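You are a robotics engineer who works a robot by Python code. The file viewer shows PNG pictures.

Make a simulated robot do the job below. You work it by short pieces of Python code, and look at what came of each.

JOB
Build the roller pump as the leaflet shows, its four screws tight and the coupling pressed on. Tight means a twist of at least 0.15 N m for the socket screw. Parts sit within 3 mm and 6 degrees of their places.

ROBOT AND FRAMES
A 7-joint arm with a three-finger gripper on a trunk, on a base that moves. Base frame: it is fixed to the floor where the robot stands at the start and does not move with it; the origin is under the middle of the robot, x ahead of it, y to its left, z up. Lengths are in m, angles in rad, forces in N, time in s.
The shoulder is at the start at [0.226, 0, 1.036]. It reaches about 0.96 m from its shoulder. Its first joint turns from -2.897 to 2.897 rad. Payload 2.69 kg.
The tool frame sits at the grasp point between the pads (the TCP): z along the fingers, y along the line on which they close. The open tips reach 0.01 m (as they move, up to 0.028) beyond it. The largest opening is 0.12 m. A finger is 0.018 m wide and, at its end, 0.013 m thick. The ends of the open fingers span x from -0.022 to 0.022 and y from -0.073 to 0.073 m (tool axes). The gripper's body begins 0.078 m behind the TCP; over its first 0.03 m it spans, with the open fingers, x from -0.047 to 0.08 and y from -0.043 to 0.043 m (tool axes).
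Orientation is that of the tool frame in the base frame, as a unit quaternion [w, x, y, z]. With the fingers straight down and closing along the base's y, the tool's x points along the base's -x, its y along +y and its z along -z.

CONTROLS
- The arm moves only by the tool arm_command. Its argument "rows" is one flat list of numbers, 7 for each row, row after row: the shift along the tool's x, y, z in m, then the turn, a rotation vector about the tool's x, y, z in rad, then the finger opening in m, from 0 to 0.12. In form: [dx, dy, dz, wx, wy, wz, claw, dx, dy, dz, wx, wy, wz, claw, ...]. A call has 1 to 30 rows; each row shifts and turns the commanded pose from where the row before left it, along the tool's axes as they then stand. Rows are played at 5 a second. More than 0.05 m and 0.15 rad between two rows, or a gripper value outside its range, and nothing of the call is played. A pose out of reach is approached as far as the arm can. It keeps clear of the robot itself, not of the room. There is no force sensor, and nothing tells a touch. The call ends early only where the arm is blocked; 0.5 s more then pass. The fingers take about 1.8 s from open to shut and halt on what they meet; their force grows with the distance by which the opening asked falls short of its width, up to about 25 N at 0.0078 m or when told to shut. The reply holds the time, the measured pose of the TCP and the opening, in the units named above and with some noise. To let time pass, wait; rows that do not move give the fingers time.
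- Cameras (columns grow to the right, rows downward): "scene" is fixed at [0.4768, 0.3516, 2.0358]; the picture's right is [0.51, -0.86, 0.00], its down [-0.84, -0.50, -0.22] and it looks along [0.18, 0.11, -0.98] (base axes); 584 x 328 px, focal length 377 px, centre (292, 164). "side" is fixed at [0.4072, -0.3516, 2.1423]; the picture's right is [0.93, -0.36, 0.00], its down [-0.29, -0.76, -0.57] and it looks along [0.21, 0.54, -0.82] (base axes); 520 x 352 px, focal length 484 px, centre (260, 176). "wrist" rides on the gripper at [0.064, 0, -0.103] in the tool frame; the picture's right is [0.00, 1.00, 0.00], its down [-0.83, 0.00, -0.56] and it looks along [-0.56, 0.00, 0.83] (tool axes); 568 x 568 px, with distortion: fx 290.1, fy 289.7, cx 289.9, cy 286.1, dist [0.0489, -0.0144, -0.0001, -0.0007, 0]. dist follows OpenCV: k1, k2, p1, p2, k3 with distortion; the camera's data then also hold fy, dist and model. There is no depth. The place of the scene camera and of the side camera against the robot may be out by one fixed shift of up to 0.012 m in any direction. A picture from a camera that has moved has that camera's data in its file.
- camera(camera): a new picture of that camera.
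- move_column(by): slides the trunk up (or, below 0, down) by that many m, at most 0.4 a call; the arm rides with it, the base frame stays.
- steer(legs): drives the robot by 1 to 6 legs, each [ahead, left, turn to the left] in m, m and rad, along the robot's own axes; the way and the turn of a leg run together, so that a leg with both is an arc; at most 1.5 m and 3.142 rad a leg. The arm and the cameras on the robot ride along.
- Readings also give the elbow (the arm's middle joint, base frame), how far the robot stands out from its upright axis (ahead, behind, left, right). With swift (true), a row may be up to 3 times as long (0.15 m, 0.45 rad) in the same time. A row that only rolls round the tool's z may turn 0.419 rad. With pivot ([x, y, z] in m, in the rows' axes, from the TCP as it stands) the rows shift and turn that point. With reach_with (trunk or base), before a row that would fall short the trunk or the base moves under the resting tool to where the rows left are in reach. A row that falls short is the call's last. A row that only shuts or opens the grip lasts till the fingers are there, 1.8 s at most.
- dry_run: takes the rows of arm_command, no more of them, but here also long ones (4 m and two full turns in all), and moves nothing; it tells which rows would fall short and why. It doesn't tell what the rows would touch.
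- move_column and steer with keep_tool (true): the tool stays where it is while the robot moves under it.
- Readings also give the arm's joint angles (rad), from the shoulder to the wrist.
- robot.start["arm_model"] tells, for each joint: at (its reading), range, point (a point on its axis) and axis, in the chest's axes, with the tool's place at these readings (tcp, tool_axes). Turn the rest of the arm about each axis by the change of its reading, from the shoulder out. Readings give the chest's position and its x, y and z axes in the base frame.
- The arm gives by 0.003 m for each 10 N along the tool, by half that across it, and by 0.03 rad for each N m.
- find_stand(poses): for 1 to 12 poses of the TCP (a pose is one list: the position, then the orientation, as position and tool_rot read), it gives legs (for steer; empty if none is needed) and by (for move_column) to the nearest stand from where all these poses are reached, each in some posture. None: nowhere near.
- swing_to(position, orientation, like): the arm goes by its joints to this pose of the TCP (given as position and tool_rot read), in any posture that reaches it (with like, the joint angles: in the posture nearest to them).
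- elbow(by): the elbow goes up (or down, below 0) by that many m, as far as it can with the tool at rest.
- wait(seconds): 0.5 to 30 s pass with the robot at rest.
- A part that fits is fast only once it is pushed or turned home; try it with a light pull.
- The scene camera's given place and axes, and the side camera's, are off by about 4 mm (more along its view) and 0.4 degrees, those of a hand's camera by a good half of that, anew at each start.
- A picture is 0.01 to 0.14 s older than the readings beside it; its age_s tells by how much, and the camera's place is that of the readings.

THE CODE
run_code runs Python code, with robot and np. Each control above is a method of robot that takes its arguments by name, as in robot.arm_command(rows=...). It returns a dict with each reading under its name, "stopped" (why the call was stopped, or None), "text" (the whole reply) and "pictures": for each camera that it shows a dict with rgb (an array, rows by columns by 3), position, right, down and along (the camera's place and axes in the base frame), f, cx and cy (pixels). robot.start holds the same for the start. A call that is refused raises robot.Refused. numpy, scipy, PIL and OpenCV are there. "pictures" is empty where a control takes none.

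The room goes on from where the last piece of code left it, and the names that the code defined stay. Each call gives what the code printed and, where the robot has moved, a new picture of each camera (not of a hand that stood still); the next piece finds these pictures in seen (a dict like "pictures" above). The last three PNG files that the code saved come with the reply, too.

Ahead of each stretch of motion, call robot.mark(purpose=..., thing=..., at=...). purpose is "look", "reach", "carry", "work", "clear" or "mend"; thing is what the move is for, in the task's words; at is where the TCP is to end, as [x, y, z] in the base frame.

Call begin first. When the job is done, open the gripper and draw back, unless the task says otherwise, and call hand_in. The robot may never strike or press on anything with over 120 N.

Request:
begin()

```text
The code runs in /workdir/runs/start0.
t: 0.0
position: [0.5328, -0.0739, 1.1194]
tool_rot: [0.0, 0.0, 1.0, 0.0]
grip_width: 0.1201
joint angles: [1.391, 1.972, -0.871, 2.0, -0.864, 1.958, -2.239]
elbow: [0.3085, -0.3154, 1.1958]
trunk travel left (down, up): [-0.613, 0.0]
robot x, y, heading: [0.0014, 0.0032, 0.001]
stands out: [0.584, 0.306, 0.306, 0.386]
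chest position: [0.1268, -0.0004, 1.0366]
chest axes: [[1.0, 0.0, 0.0], [0.0, 1.0, 0.0], [0.0, 0.0, 1.0]]
at 0 s; pictures: scene, wrist, side
```

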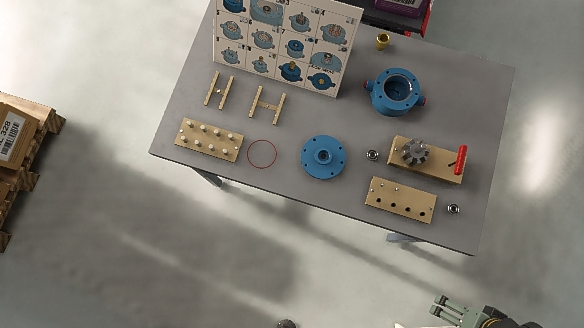

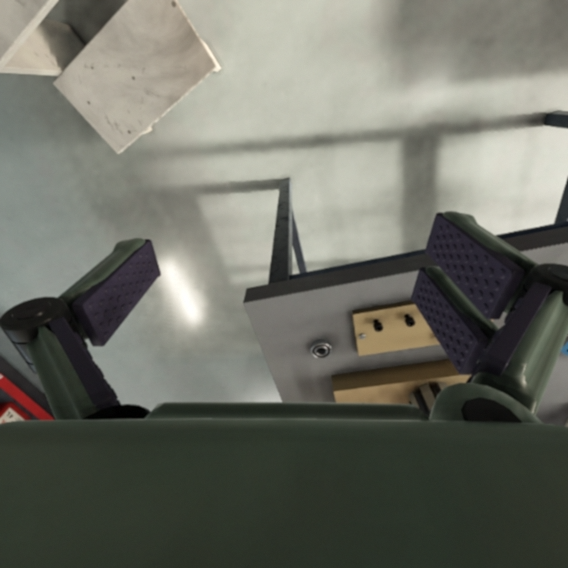

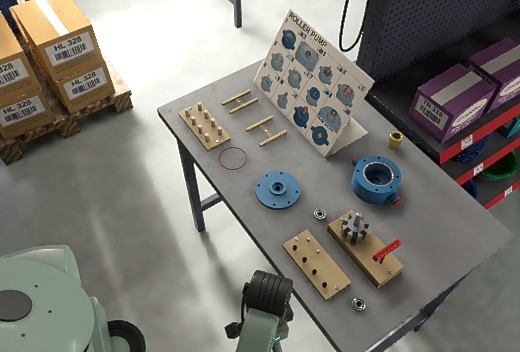

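```python
import cv2, numpy as np, json
from PIL import Image
print(robot.start.keys())
print(robot.start['arm_model'])
for k,v in robot.start['pictures'].items():
    print(k,{a:b for a,b in v.items() if a!='rgb'})
def save(img,name,box=None,s=1):
    if box is not None:
        img=img[box[1]:box[3],box[0]:box[2]]
    if s!=1: img=cv2.resize(img,None,fx=s,fy=s,interpolation=cv2.INTER_CUBIC)
    Image.fromarray(np.ascontiguousarray(img)).save(name)
P=robot.start['pictures']
save(P['scene']['rgb'],'a.png',(140,0,530,270),4)
save(P['side']['rgb'],'b.png',(150,0,520,352),4)
save(P['side']['rgb'],'c.png',(245,0,385,165),8)
```

```text
dict_keys(['stopped', 'text', 't', 'position', 'tool_rot', 'grip_width', 'joint angles', 'elbow', 'trunk travel left (down, up)', 'robot x, y, heading', 'stands out', 'chest position', 'chest axes', 'pictures', 'arm_model'])
{'at': [1.39015, 1.97135, -0.87057, 1.9998, -0.86394, 1.95791, -2.23978], 'range': [[-2.86234, 2.86234], [-1.15192, 2.16421], [-2.56563, 2.56563], [0.03491, 2.56563], [-2.86234, 2.86234], [-2.00713, 2.00713], [-3.00197, 3.00197]], 'point': [[0.1, 0.0, 0.1], [0.1, 0.0, 0.0], [0.1179, -0.0978, 0.0421], [0.1845, -0.3125, 0.1613], [0.2663, -0.2523, 0.226], [0.4069, -0.0745, 0.3184], [0.4069, -0.0745, 0.2484]], 'axis': [[0.0, 0.0, -1.0], [-0.9837, -0.1796, 0.0], [0.1654, -0.9059, 0.3899], [-0.6874, 0.1776, 0.7042], [0.5743, 0.7264, 0.3774], [-0.7845, 0.6202, 0.0001], [-0.0001, -0.0001, -1.0]], 'slides': [False, False, False, False, False, False, False], 'tcp': [0.4069, -0.0745, 0.083], 'tool_axes': [[-1.0, 0.0, 0.0001], [0.0, 1.0, -0.0001], [-0.0001, -0.0001, -1.0]]}
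scene {'position': array([0.4768, 0.3516, 2.0358]), 'right': array([ 0.5123, -0.8588,  0.    ]), 'down': array([-0.8387, -0.5003, -0.2152]), 'along': array([ 0.1848,  0.1103, -0.9766]), 'f': 376.7, 'cx': 292.0, 'cy': 164.0, 'age_s': 0.086}
wrist {'position': array([ 0.4697, -0.0742,  1.2211]), 'right': array([-5.4e-03,  1.0e+00, -3.0e-04]), 'down': array([0.8314, 0.0047, 0.5556]), 'along': array([ 0.5556,  0.0027, -0.8314]), 'f': 290.1, 'cx': 289.9, 'cy': 286.1, 'fy': 289.7, 'dist': array([ 0.0489, -0.0144, -0.0001, -0.0007,  0.    ]), 'model': 'radial', 'age_s': 0.027}
side {'position': array([ 0.4072, -0.3516,  2.1423]), 'right': array([ 0.9341, -0.357 ,  0.    ]), 'down': array([-0.292 , -0.7642, -0.575 ]), 'along': array([ 0.2053,  0.5371, -0.8181]), 'f': 483.6, 'cx': 260.0, 'cy': 176.0, 'age_s': 0.081}
at 0 s; pictures: a.png, b.png, c.png
```

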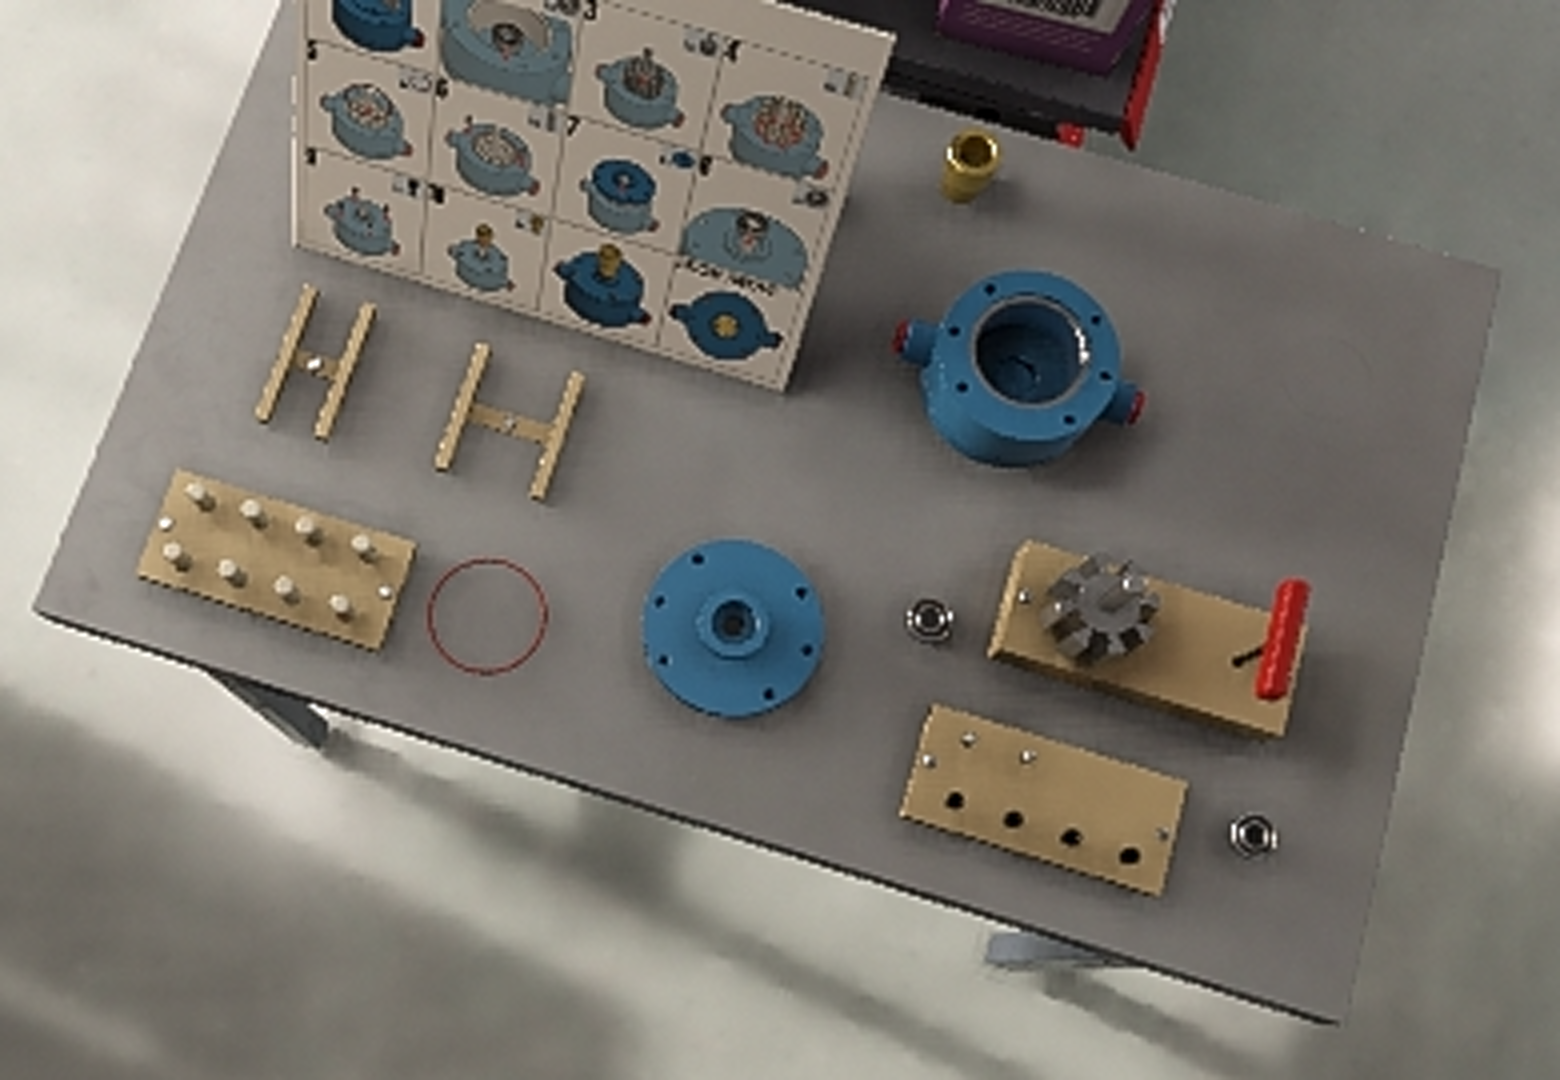

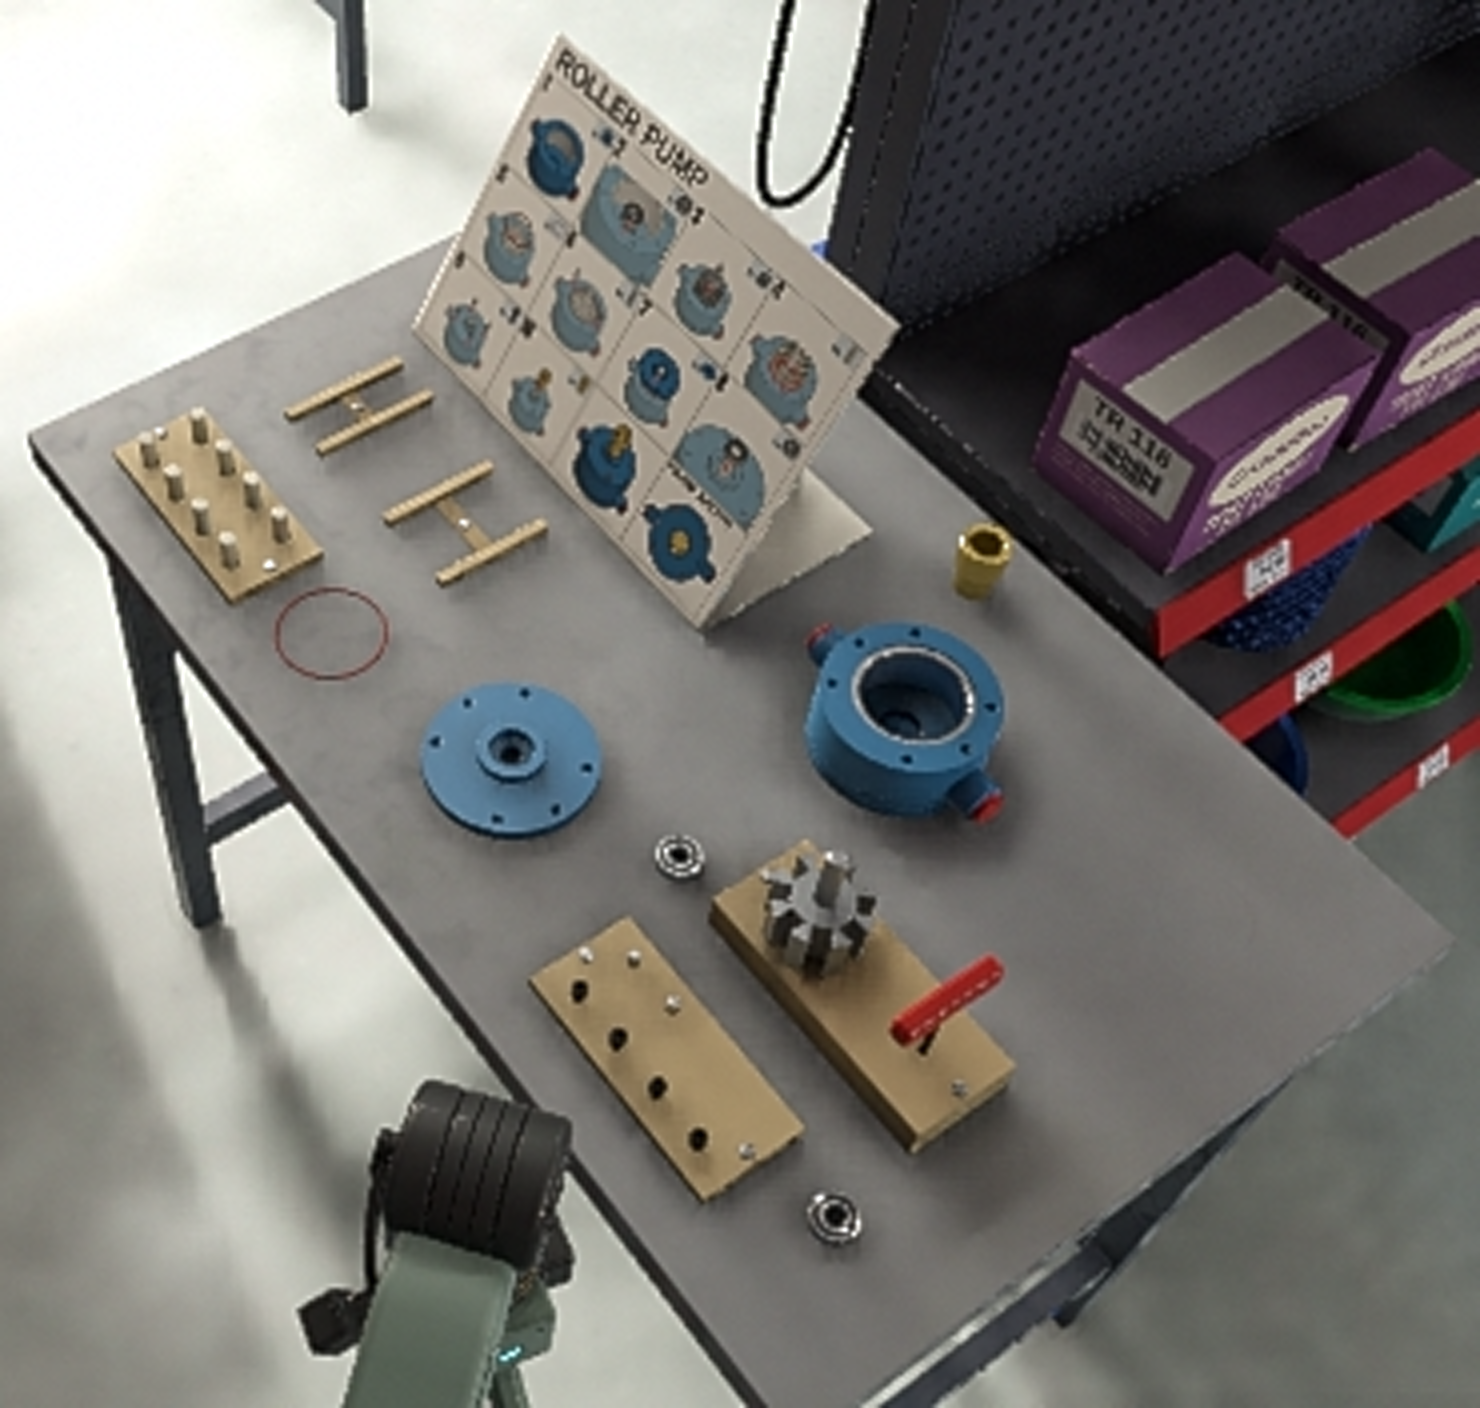

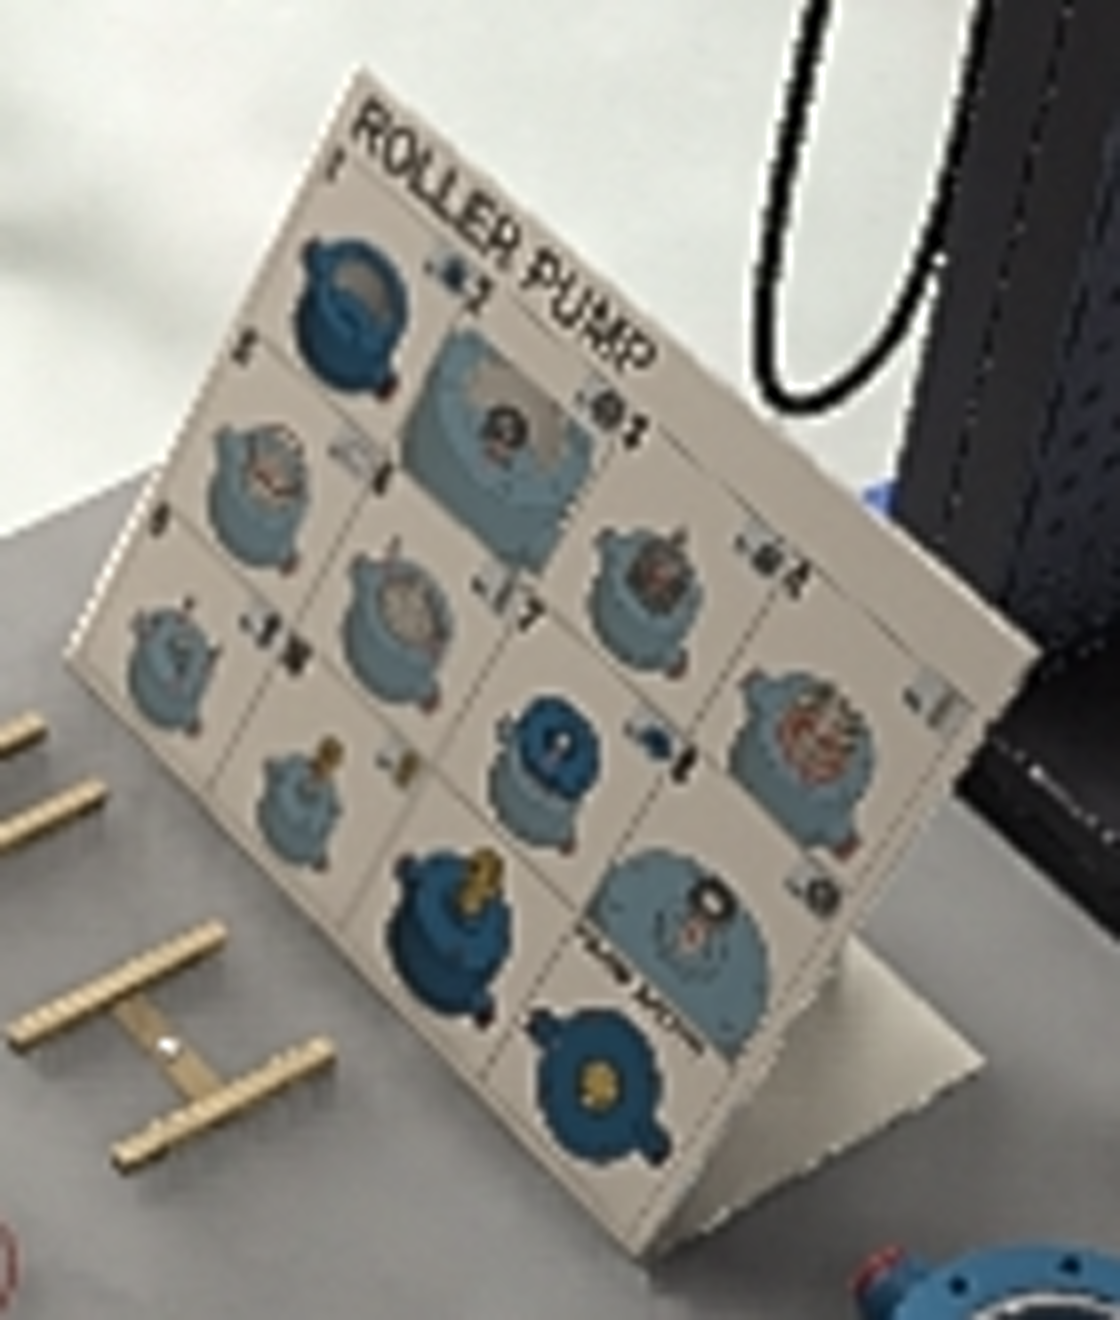

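```python
from scipy.spatial.transform import Rotation as Rot
def avg(cam,n=8):
    L=[robot.camera(camera=cam)['pictures'][cam] for i in range(n)]
    p=dict(L[-1]); p['rgb']=np.clip(np.mean([l['rgb'].astype(float) for l in L],0),0,255).round().astype(np.uint8)
    for k in ['position','right','down','along']:
        p[k]=np.mean([l[k] for l in L],0)
    return p
SC=avg('scene',10); SD=avg('side',10)
def axes(p):
    M=np.array([p['right'],p['down'],p['along']],float).T
    U,S,Vt=np.linalg.svd(M); return U@Vt
def Kd(p):
    K=np.array([[p['f'],0,p['cx']],[0,p.get('fy',p['f']),p['cy']],[0,0,1]],float)
    d=np.array(p.get('dist',np.zeros(5)),float)
    return K,d
def ray(p,uv):
    K,d=Kd(p)
    x=cv2.undistortPoints(np.array(uv,float).reshape(-1,1,2),K,d).reshape(-1,2)
    v=np.c_[x,np.ones(len(x))]@axes(p).T
    v/=np.linalg.norm(v,axis=1)[:,None]
    return np.array(p['position'],float),(v[0] if np.ndim(uv)==1 else v)
def proj(p,X):
    K,d=Kd(p); X=np.array(X,float)
    Xc=(X.reshape(-1,3)-p['position'])@axes(p)
    uv=cv2.projectPoints(Xc.reshape(-1,1,3),np.zeros(3),np.zeros(3),K,d)[0].reshape(-1,2)
    return uv[0] if X.ndim==1 else uv
def onz(p,uv,z):
    o,v=ray(p,uv)
    t=(z-o[2])/v[...,2]
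    return o+v*np.array(t)[...,None]
def tri(*obs):
    A=np.zeros((3,3));b=np.zeros(3);R=[]
    for p,uv in obs:
        o,v=ray(p,uv);M=np.eye(3)-np.outer(v,v);A+=M;b+=M@o;R.append((o,M))
    X=np.linalg.solve(A,b)
    return X,[float(np.linalg.norm(M@(X-o))) for o,M in R]
a=lambda x,y:((x+.5)/4-.5+140,(y+.5)/4-.5)
b=lambda x,y:((x+.5)/4-.5+150,(y+.5)/4-.5)
np.set_printoptions(precision=4,suppress=True,linewidth=150)
pts={'tblFL':((35,608),(30,437)),'tblBR':((1500,270),(1450,940)),'ring':((488,617),(332,633)),'cover':((733,622),(511,750)),'brg1':((929,620),(680,856)),'brg2':((1253,835),(834,1217)),
'house':((1030,350),(914,693)),'coup':((972,150),(985,543)),'shaft':((1130,578),(837,860)),'scr1':((955,800),(580,990)),'scr4':((1129,855),(698,1138)),'pin1':((968,739),(634,957)),'pin2':((1027,756),(673,1003)),
'Th1':((1295,587),(995,965)),'Th2':((1270,692),(902,1031)),'leafBL':((295,245),(413,328)),'leafBR':((785,390),(703,630)),'leafTR':((895,37),(900,327)),'rol1':((196,492),(198,415)),'rol8':((340,603),(228,540)),'H1':((314,364),(357,407)),'H2':((509,423),(464,523))}
T={}
for k,(u,v) in pts.items():
    X,e=tri((SC,a(*u)),(SD,b(*v)));T[k]=X;print(k,X,np.round(e,4))
save(SC['rgb'],'a.png',(340,20,500,230),7)
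save(SD['rgb'],'b.png',(270,120,440,330),6)
save(SC['rgb'],'c.png',(160,0,370,190),7)
```

```text
tblFL [0.4937 0.9082 0.8484] [0.004 0.004]
tblBR [1.348  0.0164 0.8828] [0.0072 0.0072]
ring [0.6718 0.5831 0.872 ] [0.004 0.004]
cover [0.7625 0.4127 0.8892] [0.0052 0.0052]
brg1 [0.8456 0.2814 0.8838] [0.0039 0.0039]
brg2 [ 0.8233 -0.0107  0.8834] [0.0038 0.0038]
house [1.0548 0.3197 0.9431] [0.0058 0.0058]
coup [1.19   0.4393 0.9311] [0.007 0.007]
shaft [0.9051 0.1809 1.003 ] [0.0057 0.0057]
scr1 [0.7273 0.199  0.8976] [0.0039 0.0039]
scr4 [0.7576 0.0675 0.8987] [0.0037 0.0037]
pin1 [0.7754 0.2117 0.8924] [0.0037 0.0037]
pin2 [0.7858 0.1672 0.8949] [0.004 0.004]
Th1 [0.9661 0.0751 0.9945] [0.0029 0.0029]
Th2 [0.8882 0.0563 0.9901] [0.004 0.004]
leafBL [0.8589 0.8895 0.8769] [0.0059 0.0059]
leafBR [0.9572 0.4737 0.8778] [0.0046 0.0046]
leafTR [1.1009 0.5055 1.1415] [0.0062 0.0062]
rol1 [0.6343 0.8279 0.9038] [0.0044 0.0044]
rol8 [0.6163 0.6806 0.9059] [0.0045 0.0045]
H1 [0.7798 0.8213 0.8679] [0.0063 0.0063]
H2 [0.8174 0.6536 0.8745] [0.0054 0.0054]
at 0 s; pictures: a.png, b.png, c.png
```

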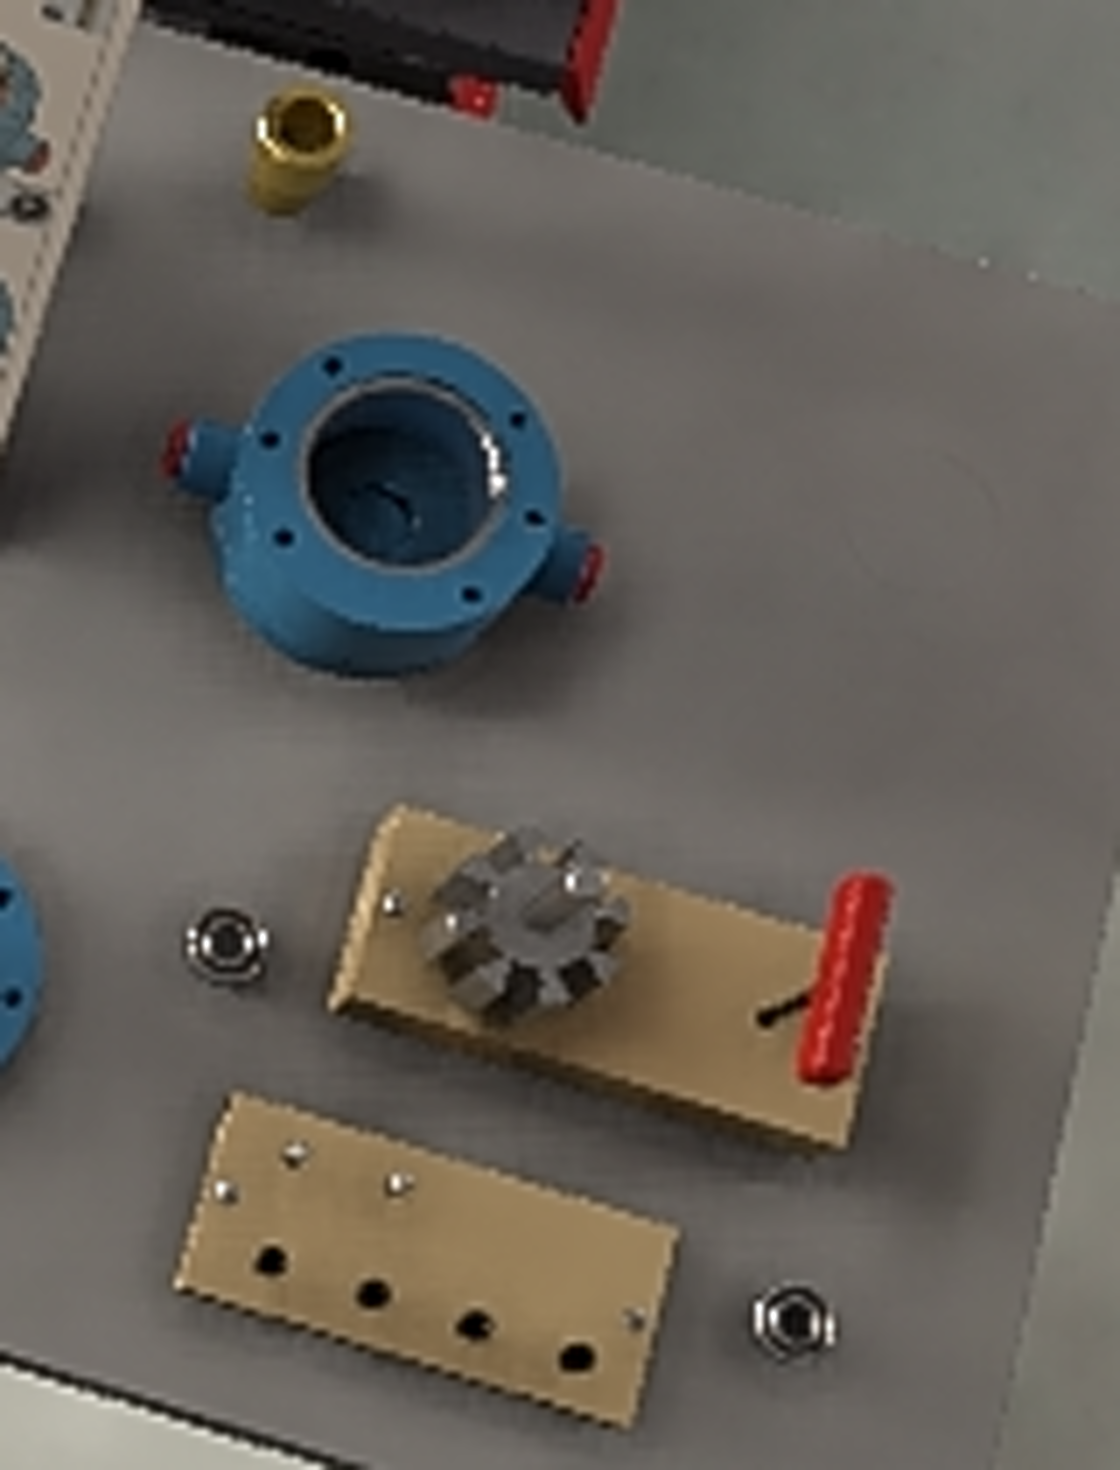

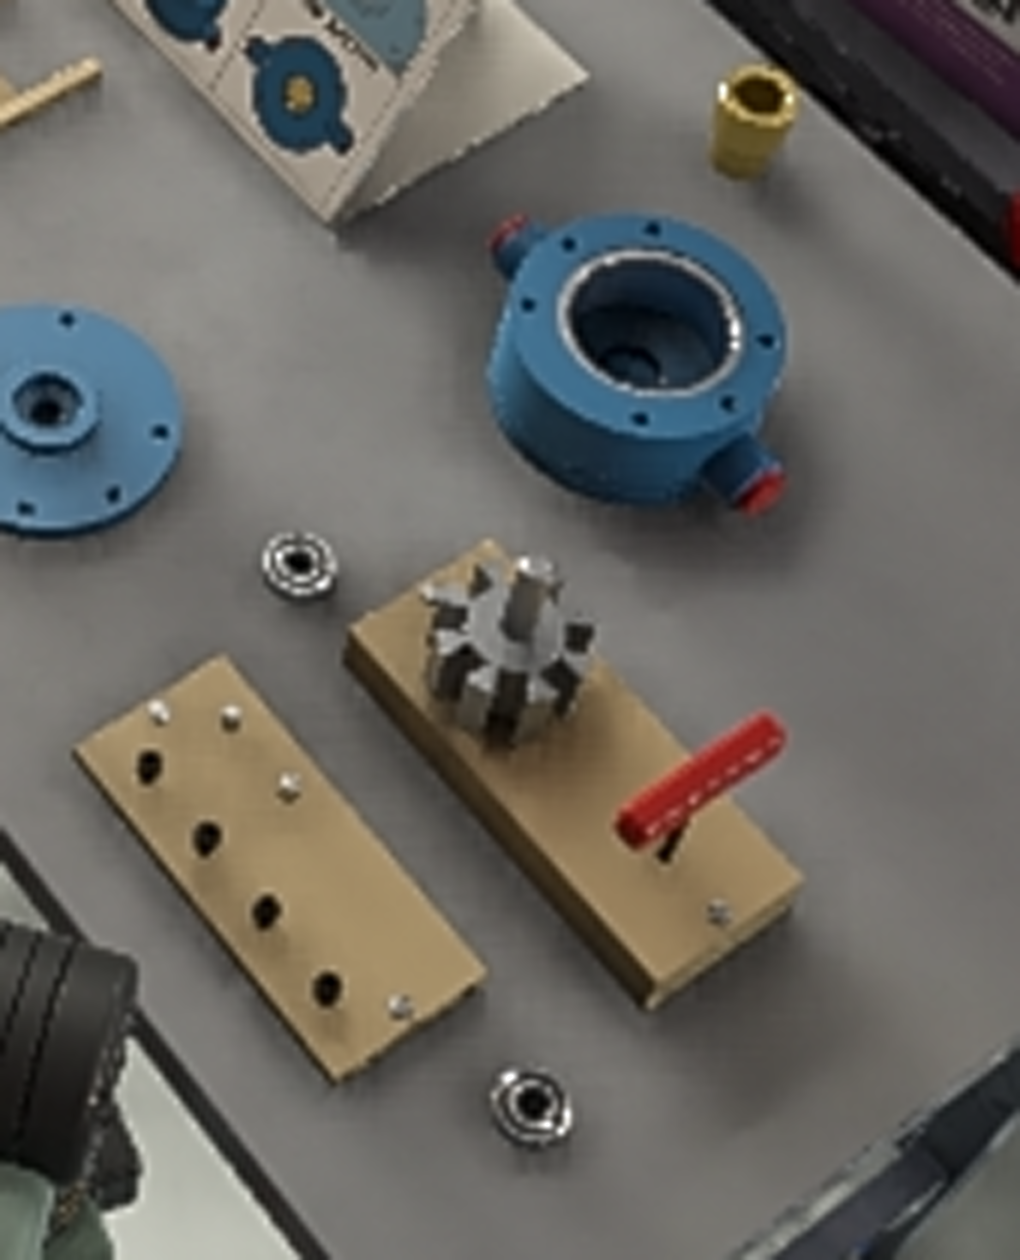

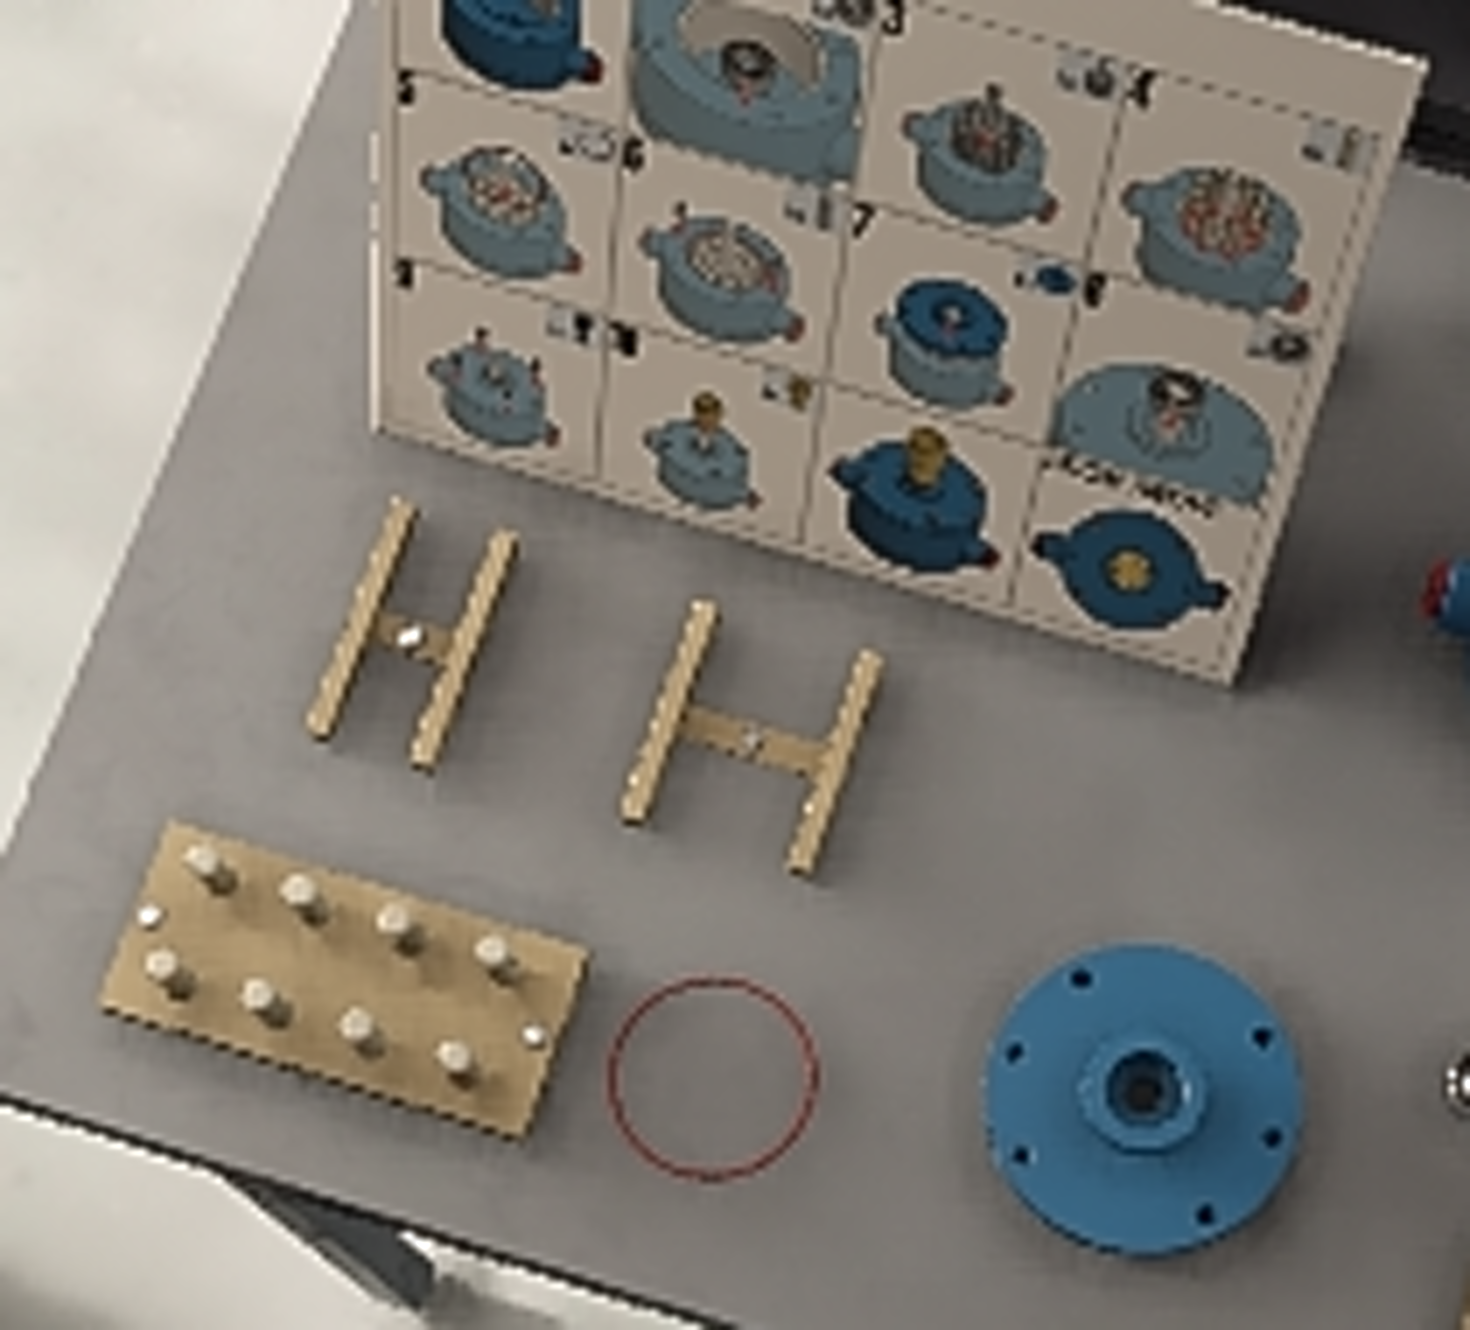

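```python
for n,uv in [('FL',(35,608)),('FR',(1337,1022)),('BR',(1500,270))]:
    print(n,onz(SC,a(*uv),0.87))
FL=onz(SC,a(35,608),0.87);FR=onz(SC,a(1337,1022),0.87)
eu=(FL-FR);eu/=np.linalg.norm(eu);ev=np.array([eu[1],-eu[0],0]);print(eu,ev,np.degrees(np.arctan2(ev[1],ev[0])))
for k,X in T.items(): print(k,np.round([(X-FR)@ev,(X-FR)@eu,X[2]],3))
AM=robot.start['arm_model']
at=np.array(AM['at']);rng=np.array(AM['range']);PT=np.array(AM['point']);AX=np.array(AM['axis']);AX/=np.linalg.norm(AX,axis=1)[:,None]
R0=np.array(AM['tool_axes']).T;p0=np.array(AM['tcp'])
def fk(q,full=False):
    R=np.eye(3);t=np.zeros(3);pts=[];axs=[]
    for i in range(7):
        pts.append(R@PT[i]+t);axs.append(R@AX[i])
        Ri=Rot.from_rotvec(AX[i]*(q[i]-at[i])).as_matrix()
        t=R@(PT[i]-Ri@PT[i])+t;R=R@Ri
    if full: return R@p0+t,R@R0,np.array(pts),np.array(axs)
    return R@p0+t,R@R0
print(np.linalg.norm(PT[3]-PT[1]),np.linalg.norm(PT[5]-PT[3]))
rs=[robot.camera(camera='wrist') for i in range(10)]
print(rs[0].keys()); print(rs[0]['text'])
for r in rs: print(r.get('position'),r.get('tool_rot'),r.get('grip_width'),r['pictures']['wrist']['position'],r['pictures']['wrist']['along'],r['pictures']['wrist']['right'])
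```

```text
FL [0.4973 0.8977 0.87  ]
FR [ 0.7366 -0.1305  0.87  ]
BR [1.3667 0.0117 0.87  ]
[-0.2267  0.974   0.    ] [0.974  0.2267 0.    ] 13.104767299972027
tblFL [-0.001  1.067  0.848]
tblBR [0.629 0.004 0.883]
ring [0.099 0.71  0.872]
cover [0.148 0.523 0.889]
brg1 [0.199 0.376 0.884]
brg2 [0.112 0.097 0.883]
house [0.412 0.366 0.943]
coup [0.571 0.452 0.931]
shaft [0.235 0.265 1.003]
scr1 [0.066 0.323 0.898]
scr4 [0.065 0.188 0.899]
pin1 [0.115 0.325 0.892]
pin2 [0.115 0.279 0.895]
Th1 [0.27  0.148 0.994]
Th2 [0.19  0.148 0.99 ]
leafBL [0.35  0.966 0.877]
leafBR [0.352 0.539 0.878]
leafTR [0.499 0.537 1.142]
rol1 [0.118 0.957 0.904]
rol8 [0.067 0.817 0.906]
H1 [0.258 0.917 0.868]
H2 [0.256 0.745 0.875]
0.3616824435882947 0.36164370587637773
dict_keys(['stopped', 'text', 'taken', 'pictures'])
taken
None None None [ 0.4697 -0.0742  1.2211] [ 0.5556  0.0027 -0.8314] [-0.0054  1.     -0.0003]
None None None [ 0.4697 -0.0742  1.2211] [ 0.5556  0.0027 -0.8314] [-0.0054  1.     -0.0003]
None None None [ 0.4697 -0.0742  1.2211] [ 0.5556  0.0027 -0.8314] [-0.0054  1.     -0.0003]
None None None [ 0.4697 -0.0742  1.2211] [ 0.5556  0.0027 -0.8314] [-0.0054  1.     -0.0003]
None None None [ 0.4697 -0.0742  1.2211] [ 0.5556  0.0027 -0.8314] [-0.0054  1.     -0.0003]
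None None None [ 0.4697 -0.0742  1.2211] [ 0.5556  0.0027 -0.8314] [-0.0054  1.     -0.0003]
None None None [ 0.4697 -0.0742  1.2211] [ 0.5556  0.0027 -0.8314] [-0.0054  1.     -0.0003]
None None None [ 0.4697 -0.0742  1.2211] [ 0.5556  0.0027 -0.8314] [-0.0054  1.     -0.0003]
None None None [ 0.4697 -0.0742  1.2211] [ 0.5556  0.0027 -0.8314] [-0.0054  1.     -0.0003]
None None None [ 0.4697 -0.0742  1.2211] [ 0.5556  0.0027 -0.8314] [-0.0054  1.     -0.0003]
at 0 s; pictures: none, as the robot has not moved
```

```python
def Rdown(yaw):  # yaw 0: tool x = -base x
    return Rot.from_euler('z',yaw).as_matrix()@np.diag([-1.,1,-1])
def quat(R):
    q=Rot.from_matrix(R).as_quat();return [float(q[3]),float(q[0]),float(q[1]),float(q[2])]
def q2R(q): return Rot.from_quat([q[1],q[2],q[3],q[0]]).as_matrix()
def ik(p,R,q0,it=150,center=0.1):
    q=np.array(q0,float);mid=rng.mean(1);hw=(rng[:,1]-rng[:,0])/2
    for k in range(it):
        pp,RR,pts,axs=fk(q,True)
        e=np.r_[p-pp,Rot.from_matrix(R@RR.T).as_rotvec()*0.3]
        J=np.r_[np.cross(axs,pp-pts).T,axs.T*0.3]
        Jp=J.T@np.linalg.inv(J@J.T+1e-4*np.eye(6))
        s=(q-mid)/hw;g=-center*s**7*(k<it-15)
        dq=Jp@e+(np.eye(7)-Jp@J)@g
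        dq*=min(1,0.3/(np.abs(dq).max()+1e-9))
        q=np.clip(q+dq,rng[:,0],rng[:,1])
    return q,np.linalg.norm(e),np.min(np.minimum(q-rng[:,0],rng[:,1]-q))
tgt={'house':(.412,.366,.92),'houseHi':(.412,.366,1.12),'coup':(.571,.452,.93),'coupHi':(.55,.44,1.0),'scr1':(.066,.323,.91),'scr4':(.065,.188,.91),'brg2':(.112,.097,.9),'rol1':(.118,.957,.91),'ring':(.099,.71,.89),'cover':(.148,.523,.9),'T':(.23,.148,1.0)}
for v0,u0,dz in [(-.33,.45,0),(-.36,.45,0),(-.36,.52,0),(-.40,.48,0)]:
    print(v0,u0,dz)
    for k,(v,u,z) in tgt.items():
        p=np.array([v-v0-0.1268,u-u0,z-1.0366-dz])
        q,e,m=ik(p,Rdown(0),at,80)
        el=fk(q,True)[2][3]
        print('  ',k,np.round(q,2),round(e,4),round(m,2),np.round(el,2))
```

```text
-0.33 0.45 0
   house [ 1.02  1.79 -1.47  1.67 -1.34  1.65 -2.47] 0.0 0.36 [ 0.31 -0.28  0.08]
   houseHi [ 0.92  2.05 -1.27  1.32 -1.15  1.94 -2.59] 0.0 0.06 [ 0.32 -0.23  0.17]
   coup [ 0.42  1.79 -1.59  0.84 -1.4   1.7  -2.72] 0.0 0.28 [ 0.44 -0.11  0.08]
   coupHi [ 0.47  1.89 -1.54  0.87 -1.34  1.79 -2.71] 0.0 0.22 [ 0.42 -0.12  0.11]
   scr1 [ 2.02  1.7  -1.11  2.57 -1.1   1.66 -2.44] 0.0467 0.0 [-0.03 -0.33  0.06]
   scr4 [ 2.2   1.64 -1.24  2.39 -1.28  1.74 -2.91] 0.0 0.09 [-0.08 -0.31  0.04]
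   brg2 [ 2.04  1.54 -1.28  2.08 -1.45  1.84 -3.  ] 0.0258 0.0 [-0.03 -0.34 -0.  ]
   rol1 [-0.37  1.82 -1.55  1.55 -1.32  1.6  -1.22] 0.0 0.34 [0.41 0.16 0.09]
   ring [ 0.31  1.79 -1.37  2.36 -1.28  1.55 -1.07] 0.0 0.21 [ 0.44 -0.07  0.08]
   cover [ 1.05  1.79 -1.26  2.54 -1.19  1.56 -1.61] 0.0 0.02 [ 0.3  -0.29  0.09]
   T [ 1.7   1.82 -1.23  1.84 -1.23  1.82 -2.91] 0.0 0.09 [ 0.09 -0.35  0.1 ]
-0.36 0.45 0
   house [ 0.95  1.79 -1.49  1.55 -1.35  1.65 -2.52] 0.0 0.35 [ 0.33 -0.26  0.08]
   houseHi [ 0.83  2.05 -1.33  1.18 -1.19  1.95 -2.65] 0.0 0.06 [ 0.34 -0.21  0.17]
   coup [ 0.24  1.77 -1.61  0.48 -1.45  1.73 -2.89] 0.0 0.11 [ 0.45 -0.05  0.07]
   coupHi [ 0.3   1.87 -1.59  0.56 -1.39  1.81 -2.87] 0.0 0.13 [ 0.44 -0.07  0.11]
   scr1 [ 1.91  1.73 -1.16  2.57 -1.14  1.64 -2.4 ] 0.0166 0.0 [ 0.01 -0.34  0.07]
   scr4 [ 2.1   1.67 -1.26  2.34 -1.29  1.72 -2.87] 0.0 0.13 [-0.05 -0.32  0.05]
   brg2 [ 1.96  1.59 -1.31  2.03 -1.44  1.79 -3.  ] 0.0186 0.0 [-0.01 -0.35  0.01]
   rol1 [-0.35  1.82 -1.56  1.49 -1.32  1.6  -1.3 ] 0.0 0.34 [0.42 0.15 0.09]
   ring [ 0.34  1.79 -1.39  2.3  -1.29  1.56 -1.17] 0.0 0.27 [ 0.44 -0.08  0.08]
   cover [ 1.03  1.79 -1.3   2.46 -1.22  1.57 -1.68] 0.0 0.1 [ 0.31 -0.28  0.09]
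   T [ 1.62  1.83 -1.26  1.76 -1.25  1.81 -2.92] 0.0 0.09 [ 0.12 -0.35  0.1 ]
-0.36 0.52 0
   house [ 1.03  1.78 -1.49  1.48 -1.37  1.67 -2.67] 0.0 0.33 [ 0.31 -0.28  0.08]
   houseHi [ 0.9   2.04 -1.34  1.1  -1.23  1.96 -2.82] 0.0 0.04 [ 0.32 -0.23  0.17]
   coup [ 0.31  1.76 -1.58  0.41 -1.48  1.74 -3.  ] 0.0079 0.0 [ 0.45 -0.07  0.07]
   coupHi [ 0.37  1.86 -1.57  0.48 -1.43  1.83 -3.  ] 0.0025 0.0 [ 0.43 -0.09  0.1 ]
   scr1 [ 2.04  1.69 -1.22  2.48 -1.22  1.68 -2.66] 0.0 0.09 [-0.03 -0.33  0.06]
   scr4 [ 2.09  1.56 -1.25  2.16 -1.4   1.84 -3.  ] 0.0142 0.0 [-0.05 -0.33  0.01]
   brg2 [ 1.93  1.54 -1.29  1.82 -1.53  1.85 -3.  ] 0.0756 0.0 [ 0.01 -0.35 -0.  ]
   rol1 [-0.15  1.82 -1.5   1.75 -1.31  1.6  -1.23] 0.0 0.35 [0.44 0.09 0.09]
   ring [ 0.58  1.79 -1.34  2.44 -1.26  1.55 -1.26] 0.0 0.12 [ 0.41 -0.16  0.08]
   cover [ 1.28  1.78 -1.28  2.49 -1.21  1.57 -1.91] 0.0 0.08 [ 0.23 -0.33  0.09]
   T [ 1.58  1.71 -1.19  1.58 -1.42  1.95 -3.  ] 0.0258 0.0 [ 0.13 -0.36  0.06]
-0.4 0.48 0
   house [ 0.88  1.78 -1.52  1.34 -1.38  1.67 -2.66] 0.0 0.34 [ 0.35 -0.25  0.08]
   houseHi [ 0.71  2.05 -1.41  0.92 -1.26  1.97 -2.83] 0.0 0.04 [ 0.36 -0.18  0.17]
   coup [ 0.22  1.76 -1.6   0.35 -1.48  1.72 -2.9 ] 0.0549 0.11 [ 0.45 -0.04  0.07]
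   coupHi [ 0.23  1.85 -1.57  0.33 -1.48  1.82 -2.91] 0.06 0.09 [ 0.44 -0.04  0.1 ]
   scr1 [ 1.85  1.74 -1.24  2.46 -1.21  1.64 -2.49] 0.0 0.1 [ 0.03 -0.35  0.07]
   scr4 [ 2.    1.69 -1.31  2.19 -1.32  1.71 -2.91] 0.0 0.09 [-0.02 -0.34  0.05]
   brg2 [ 1.85  1.58 -1.32  1.86 -1.49  1.81 -3.  ] 0.0353 0.0 [ 0.04 -0.36  0.01]
   rol1 [-0.24  1.82 -1.55  1.53 -1.32  1.6  -1.37] 0.0 0.34 [0.43 0.12 0.09]
   ring [ 0.47  1.79 -1.4   2.27 -1.29  1.56 -1.32] 0.0 0.29 [ 0.43 -0.13  0.08]
   cover [ 1.09  1.79 -1.34  2.36 -1.25  1.57 -1.84] 0.0 0.2 [ 0.29 -0.29  0.09]
   T [ 1.51  1.82 -1.3   1.57 -1.32  1.83 -3.  ] 0.0021 0.0 [ 0.16 -0.34  0.1 ]
at 0 s; pictures: none, as the robot has not moved
```

```python
TH=np.arctan2(ev[1],ev[0])
goal=FR+(-0.355)*ev+0.51*eu
V=np.array([[np.sin(TH)/TH,-(1-np.cos(TH))/TH],[(1-np.cos(TH))/TH,np.sin(TH)/TH]])
leg=np.linalg.solve(V,goal[:2]);print(goal,leg)
tcp=goal[:2]+Rot.from_euler('z',TH).as_matrix()[:2,:2]@np.array([0.5328,-0.0739])
robot.mark(purpose='reach',thing='bearing',at=[float(tcp[0]),float(tcp[1]),1.119])
r=robot.steer(legs=[[float(leg[0]),float(leg[1]),float(TH)]])
print(r['text'])
```

```text
[0.2753 0.2857 0.87  ] [0.3067 0.253 ]
t: 2.8
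position: [0.813, 0.3338, 1.1194]
tool_rot: [0.0, -0.119, 0.993, 0.0]
grip_width: 0.1201
joint angles: [1.391, 1.972, -0.871, 2.0, -0.864, 1.958, -2.239]
elbow: [0.6535, 0.0493, 1.1959]
trunk travel left (down, up): [-0.613, 0.0]
robot x, y, heading: [0.2775, 0.2819, 0.245]
stands out: [0.584, 0.306, 0.306, 0.386]
chest position: [0.4009, 0.3123, 1.0355]
chest axes: [[0.9725, 0.2329, -0.0002], [-0.2329, 0.9725, -0.0001], [0.0002, 0.0002, 1.0]]
at 3 s; pictures: scene, wrist, side
```

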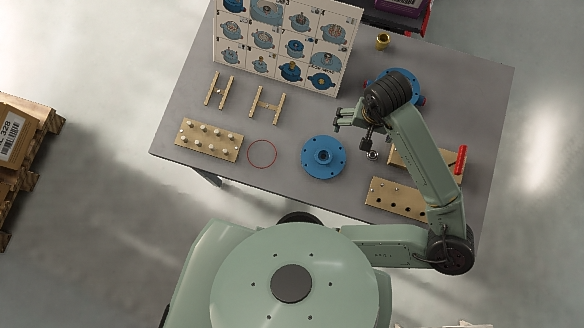

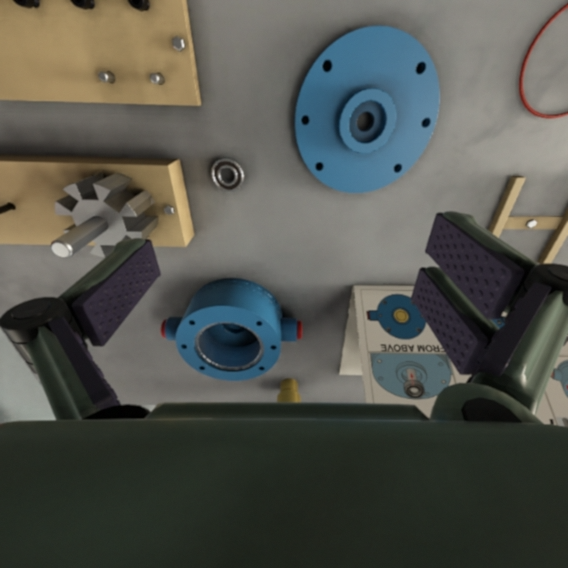

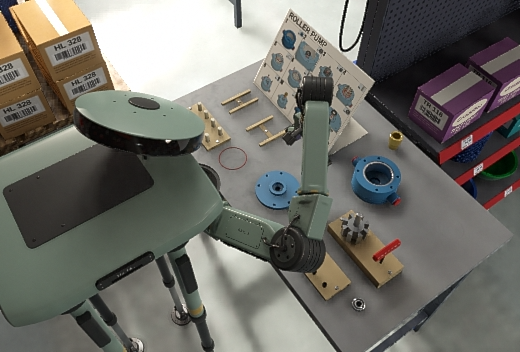

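```python
LOG=[]
def snap(r,n=4,tag=''):
    p=avg('wrist',n);p['tcp']=np.array(r['position'],float);p['R']=q2R(r['tool_rot']);p['q']=np.array(r['joint angles']);p['grip']=r['grip_width'];p['tag']=tag
    p['chest']=np.array(r['chest position']);p['chestax']=np.array(r['chest axes'])
    LOG.append(p);return p
W0=snap(r,8,'stand')
print(r['position'],r['tool_rot'],r['joint angles'],r['grip_width'])
print({k:v for k,v in W0.items() if k!='rgb'})
print({k:v for k,v in seen['wrist'].items() if k!='rgb'})
print('cam in tool',W0['R'].T@(W0['position']-W0['tcp']),W0['R'].T@axes(W0))
S0=robot.start;w=S0['pictures']['wrist'];Rs=q2R(S0['tool_rot']);print(Rs.T@(w['position']-np.array(S0['position'])),Rs.T@axes(w))
save(W0['rgb'],'a.png',(0,0,300,284),5)
save(W0['rgb'],'b.png',(150,260,450,420),5)
save(W0['rgb'],'c.png',(268,0,568,284),5)
```

```text
[0.813, 0.3338, 1.1194] [0.0, -0.119, 0.993, 0.0] [1.391, 1.972, -0.871, 2.0, -0.864, 1.958, -2.239] 0.1201
{'position': array([0.7501, 0.3204, 1.222 ]), 'right': array([-0.2373,  0.9714,  0.0001]), 'down': array([0.8068, 0.197 , 0.557 ]), 'along': array([ 0.541 ,  0.1322, -0.8306]), 'f': 290.1, 'cx': 289.9, 'cy': 286.1, 'fy': 289.7, 'dist': array([ 0.0489, -0.0144, -0.0001, -0.0007,  0.    ]), 'model': 'radial', 'age_s': 0.02, 'tcp': array([0.813 , 0.3338, 1.1194]), 'R': array([[-0.9717, -0.2363,  0.    ],
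       [-0.2363,  0.9717,  0.    ],
       [-0.    ,  0.    , -1.    ]]), 'q': array([ 1.391,  1.972, -0.871,  2.   , -0.864,  1.958, -2.239]), 'grip': 0.1201, 'tag': 'stand', 'chest': array([0.4009, 0.3123, 1.0355]), 'chestax': array([[ 0.9725,  0.2329, -0.0002],
       [-0.2329,  0.9725, -0.0001],
       [ 0.0002,  0.0002,  1.    ]])}
{'position': array([0.7501, 0.3204, 1.222 ]), 'right': array([-0.2373,  0.9714,  0.0001]), 'down': array([0.8068, 0.197 , 0.557 ]), 'along': array([ 0.541 ,  0.1322, -0.8306]), 'f': 290.1, 'cx': 289.9, 'cy': 286.1, 'fy': 289.7, 'dist': array([ 0.0489, -0.0144, -0.0001, -0.0007,  0.    ]), 'model': 'radial', 'age_s': 0.02}
cam in tool [ 0.0643  0.0018 -0.1026] [[ 0.001  -0.8305 -0.557 ]
 [ 1.      0.0008  0.0006]
 [-0.0001 -0.557   0.8305]]
[ 0.0631 -0.0003 -0.1017] [[ 0.0054 -0.8314 -0.5556]
 [ 1.      0.0047  0.0027]
 [ 0.0003 -0.5556  0.8314]]
at 3 s; pictures: a.png, b.png, c.png
```

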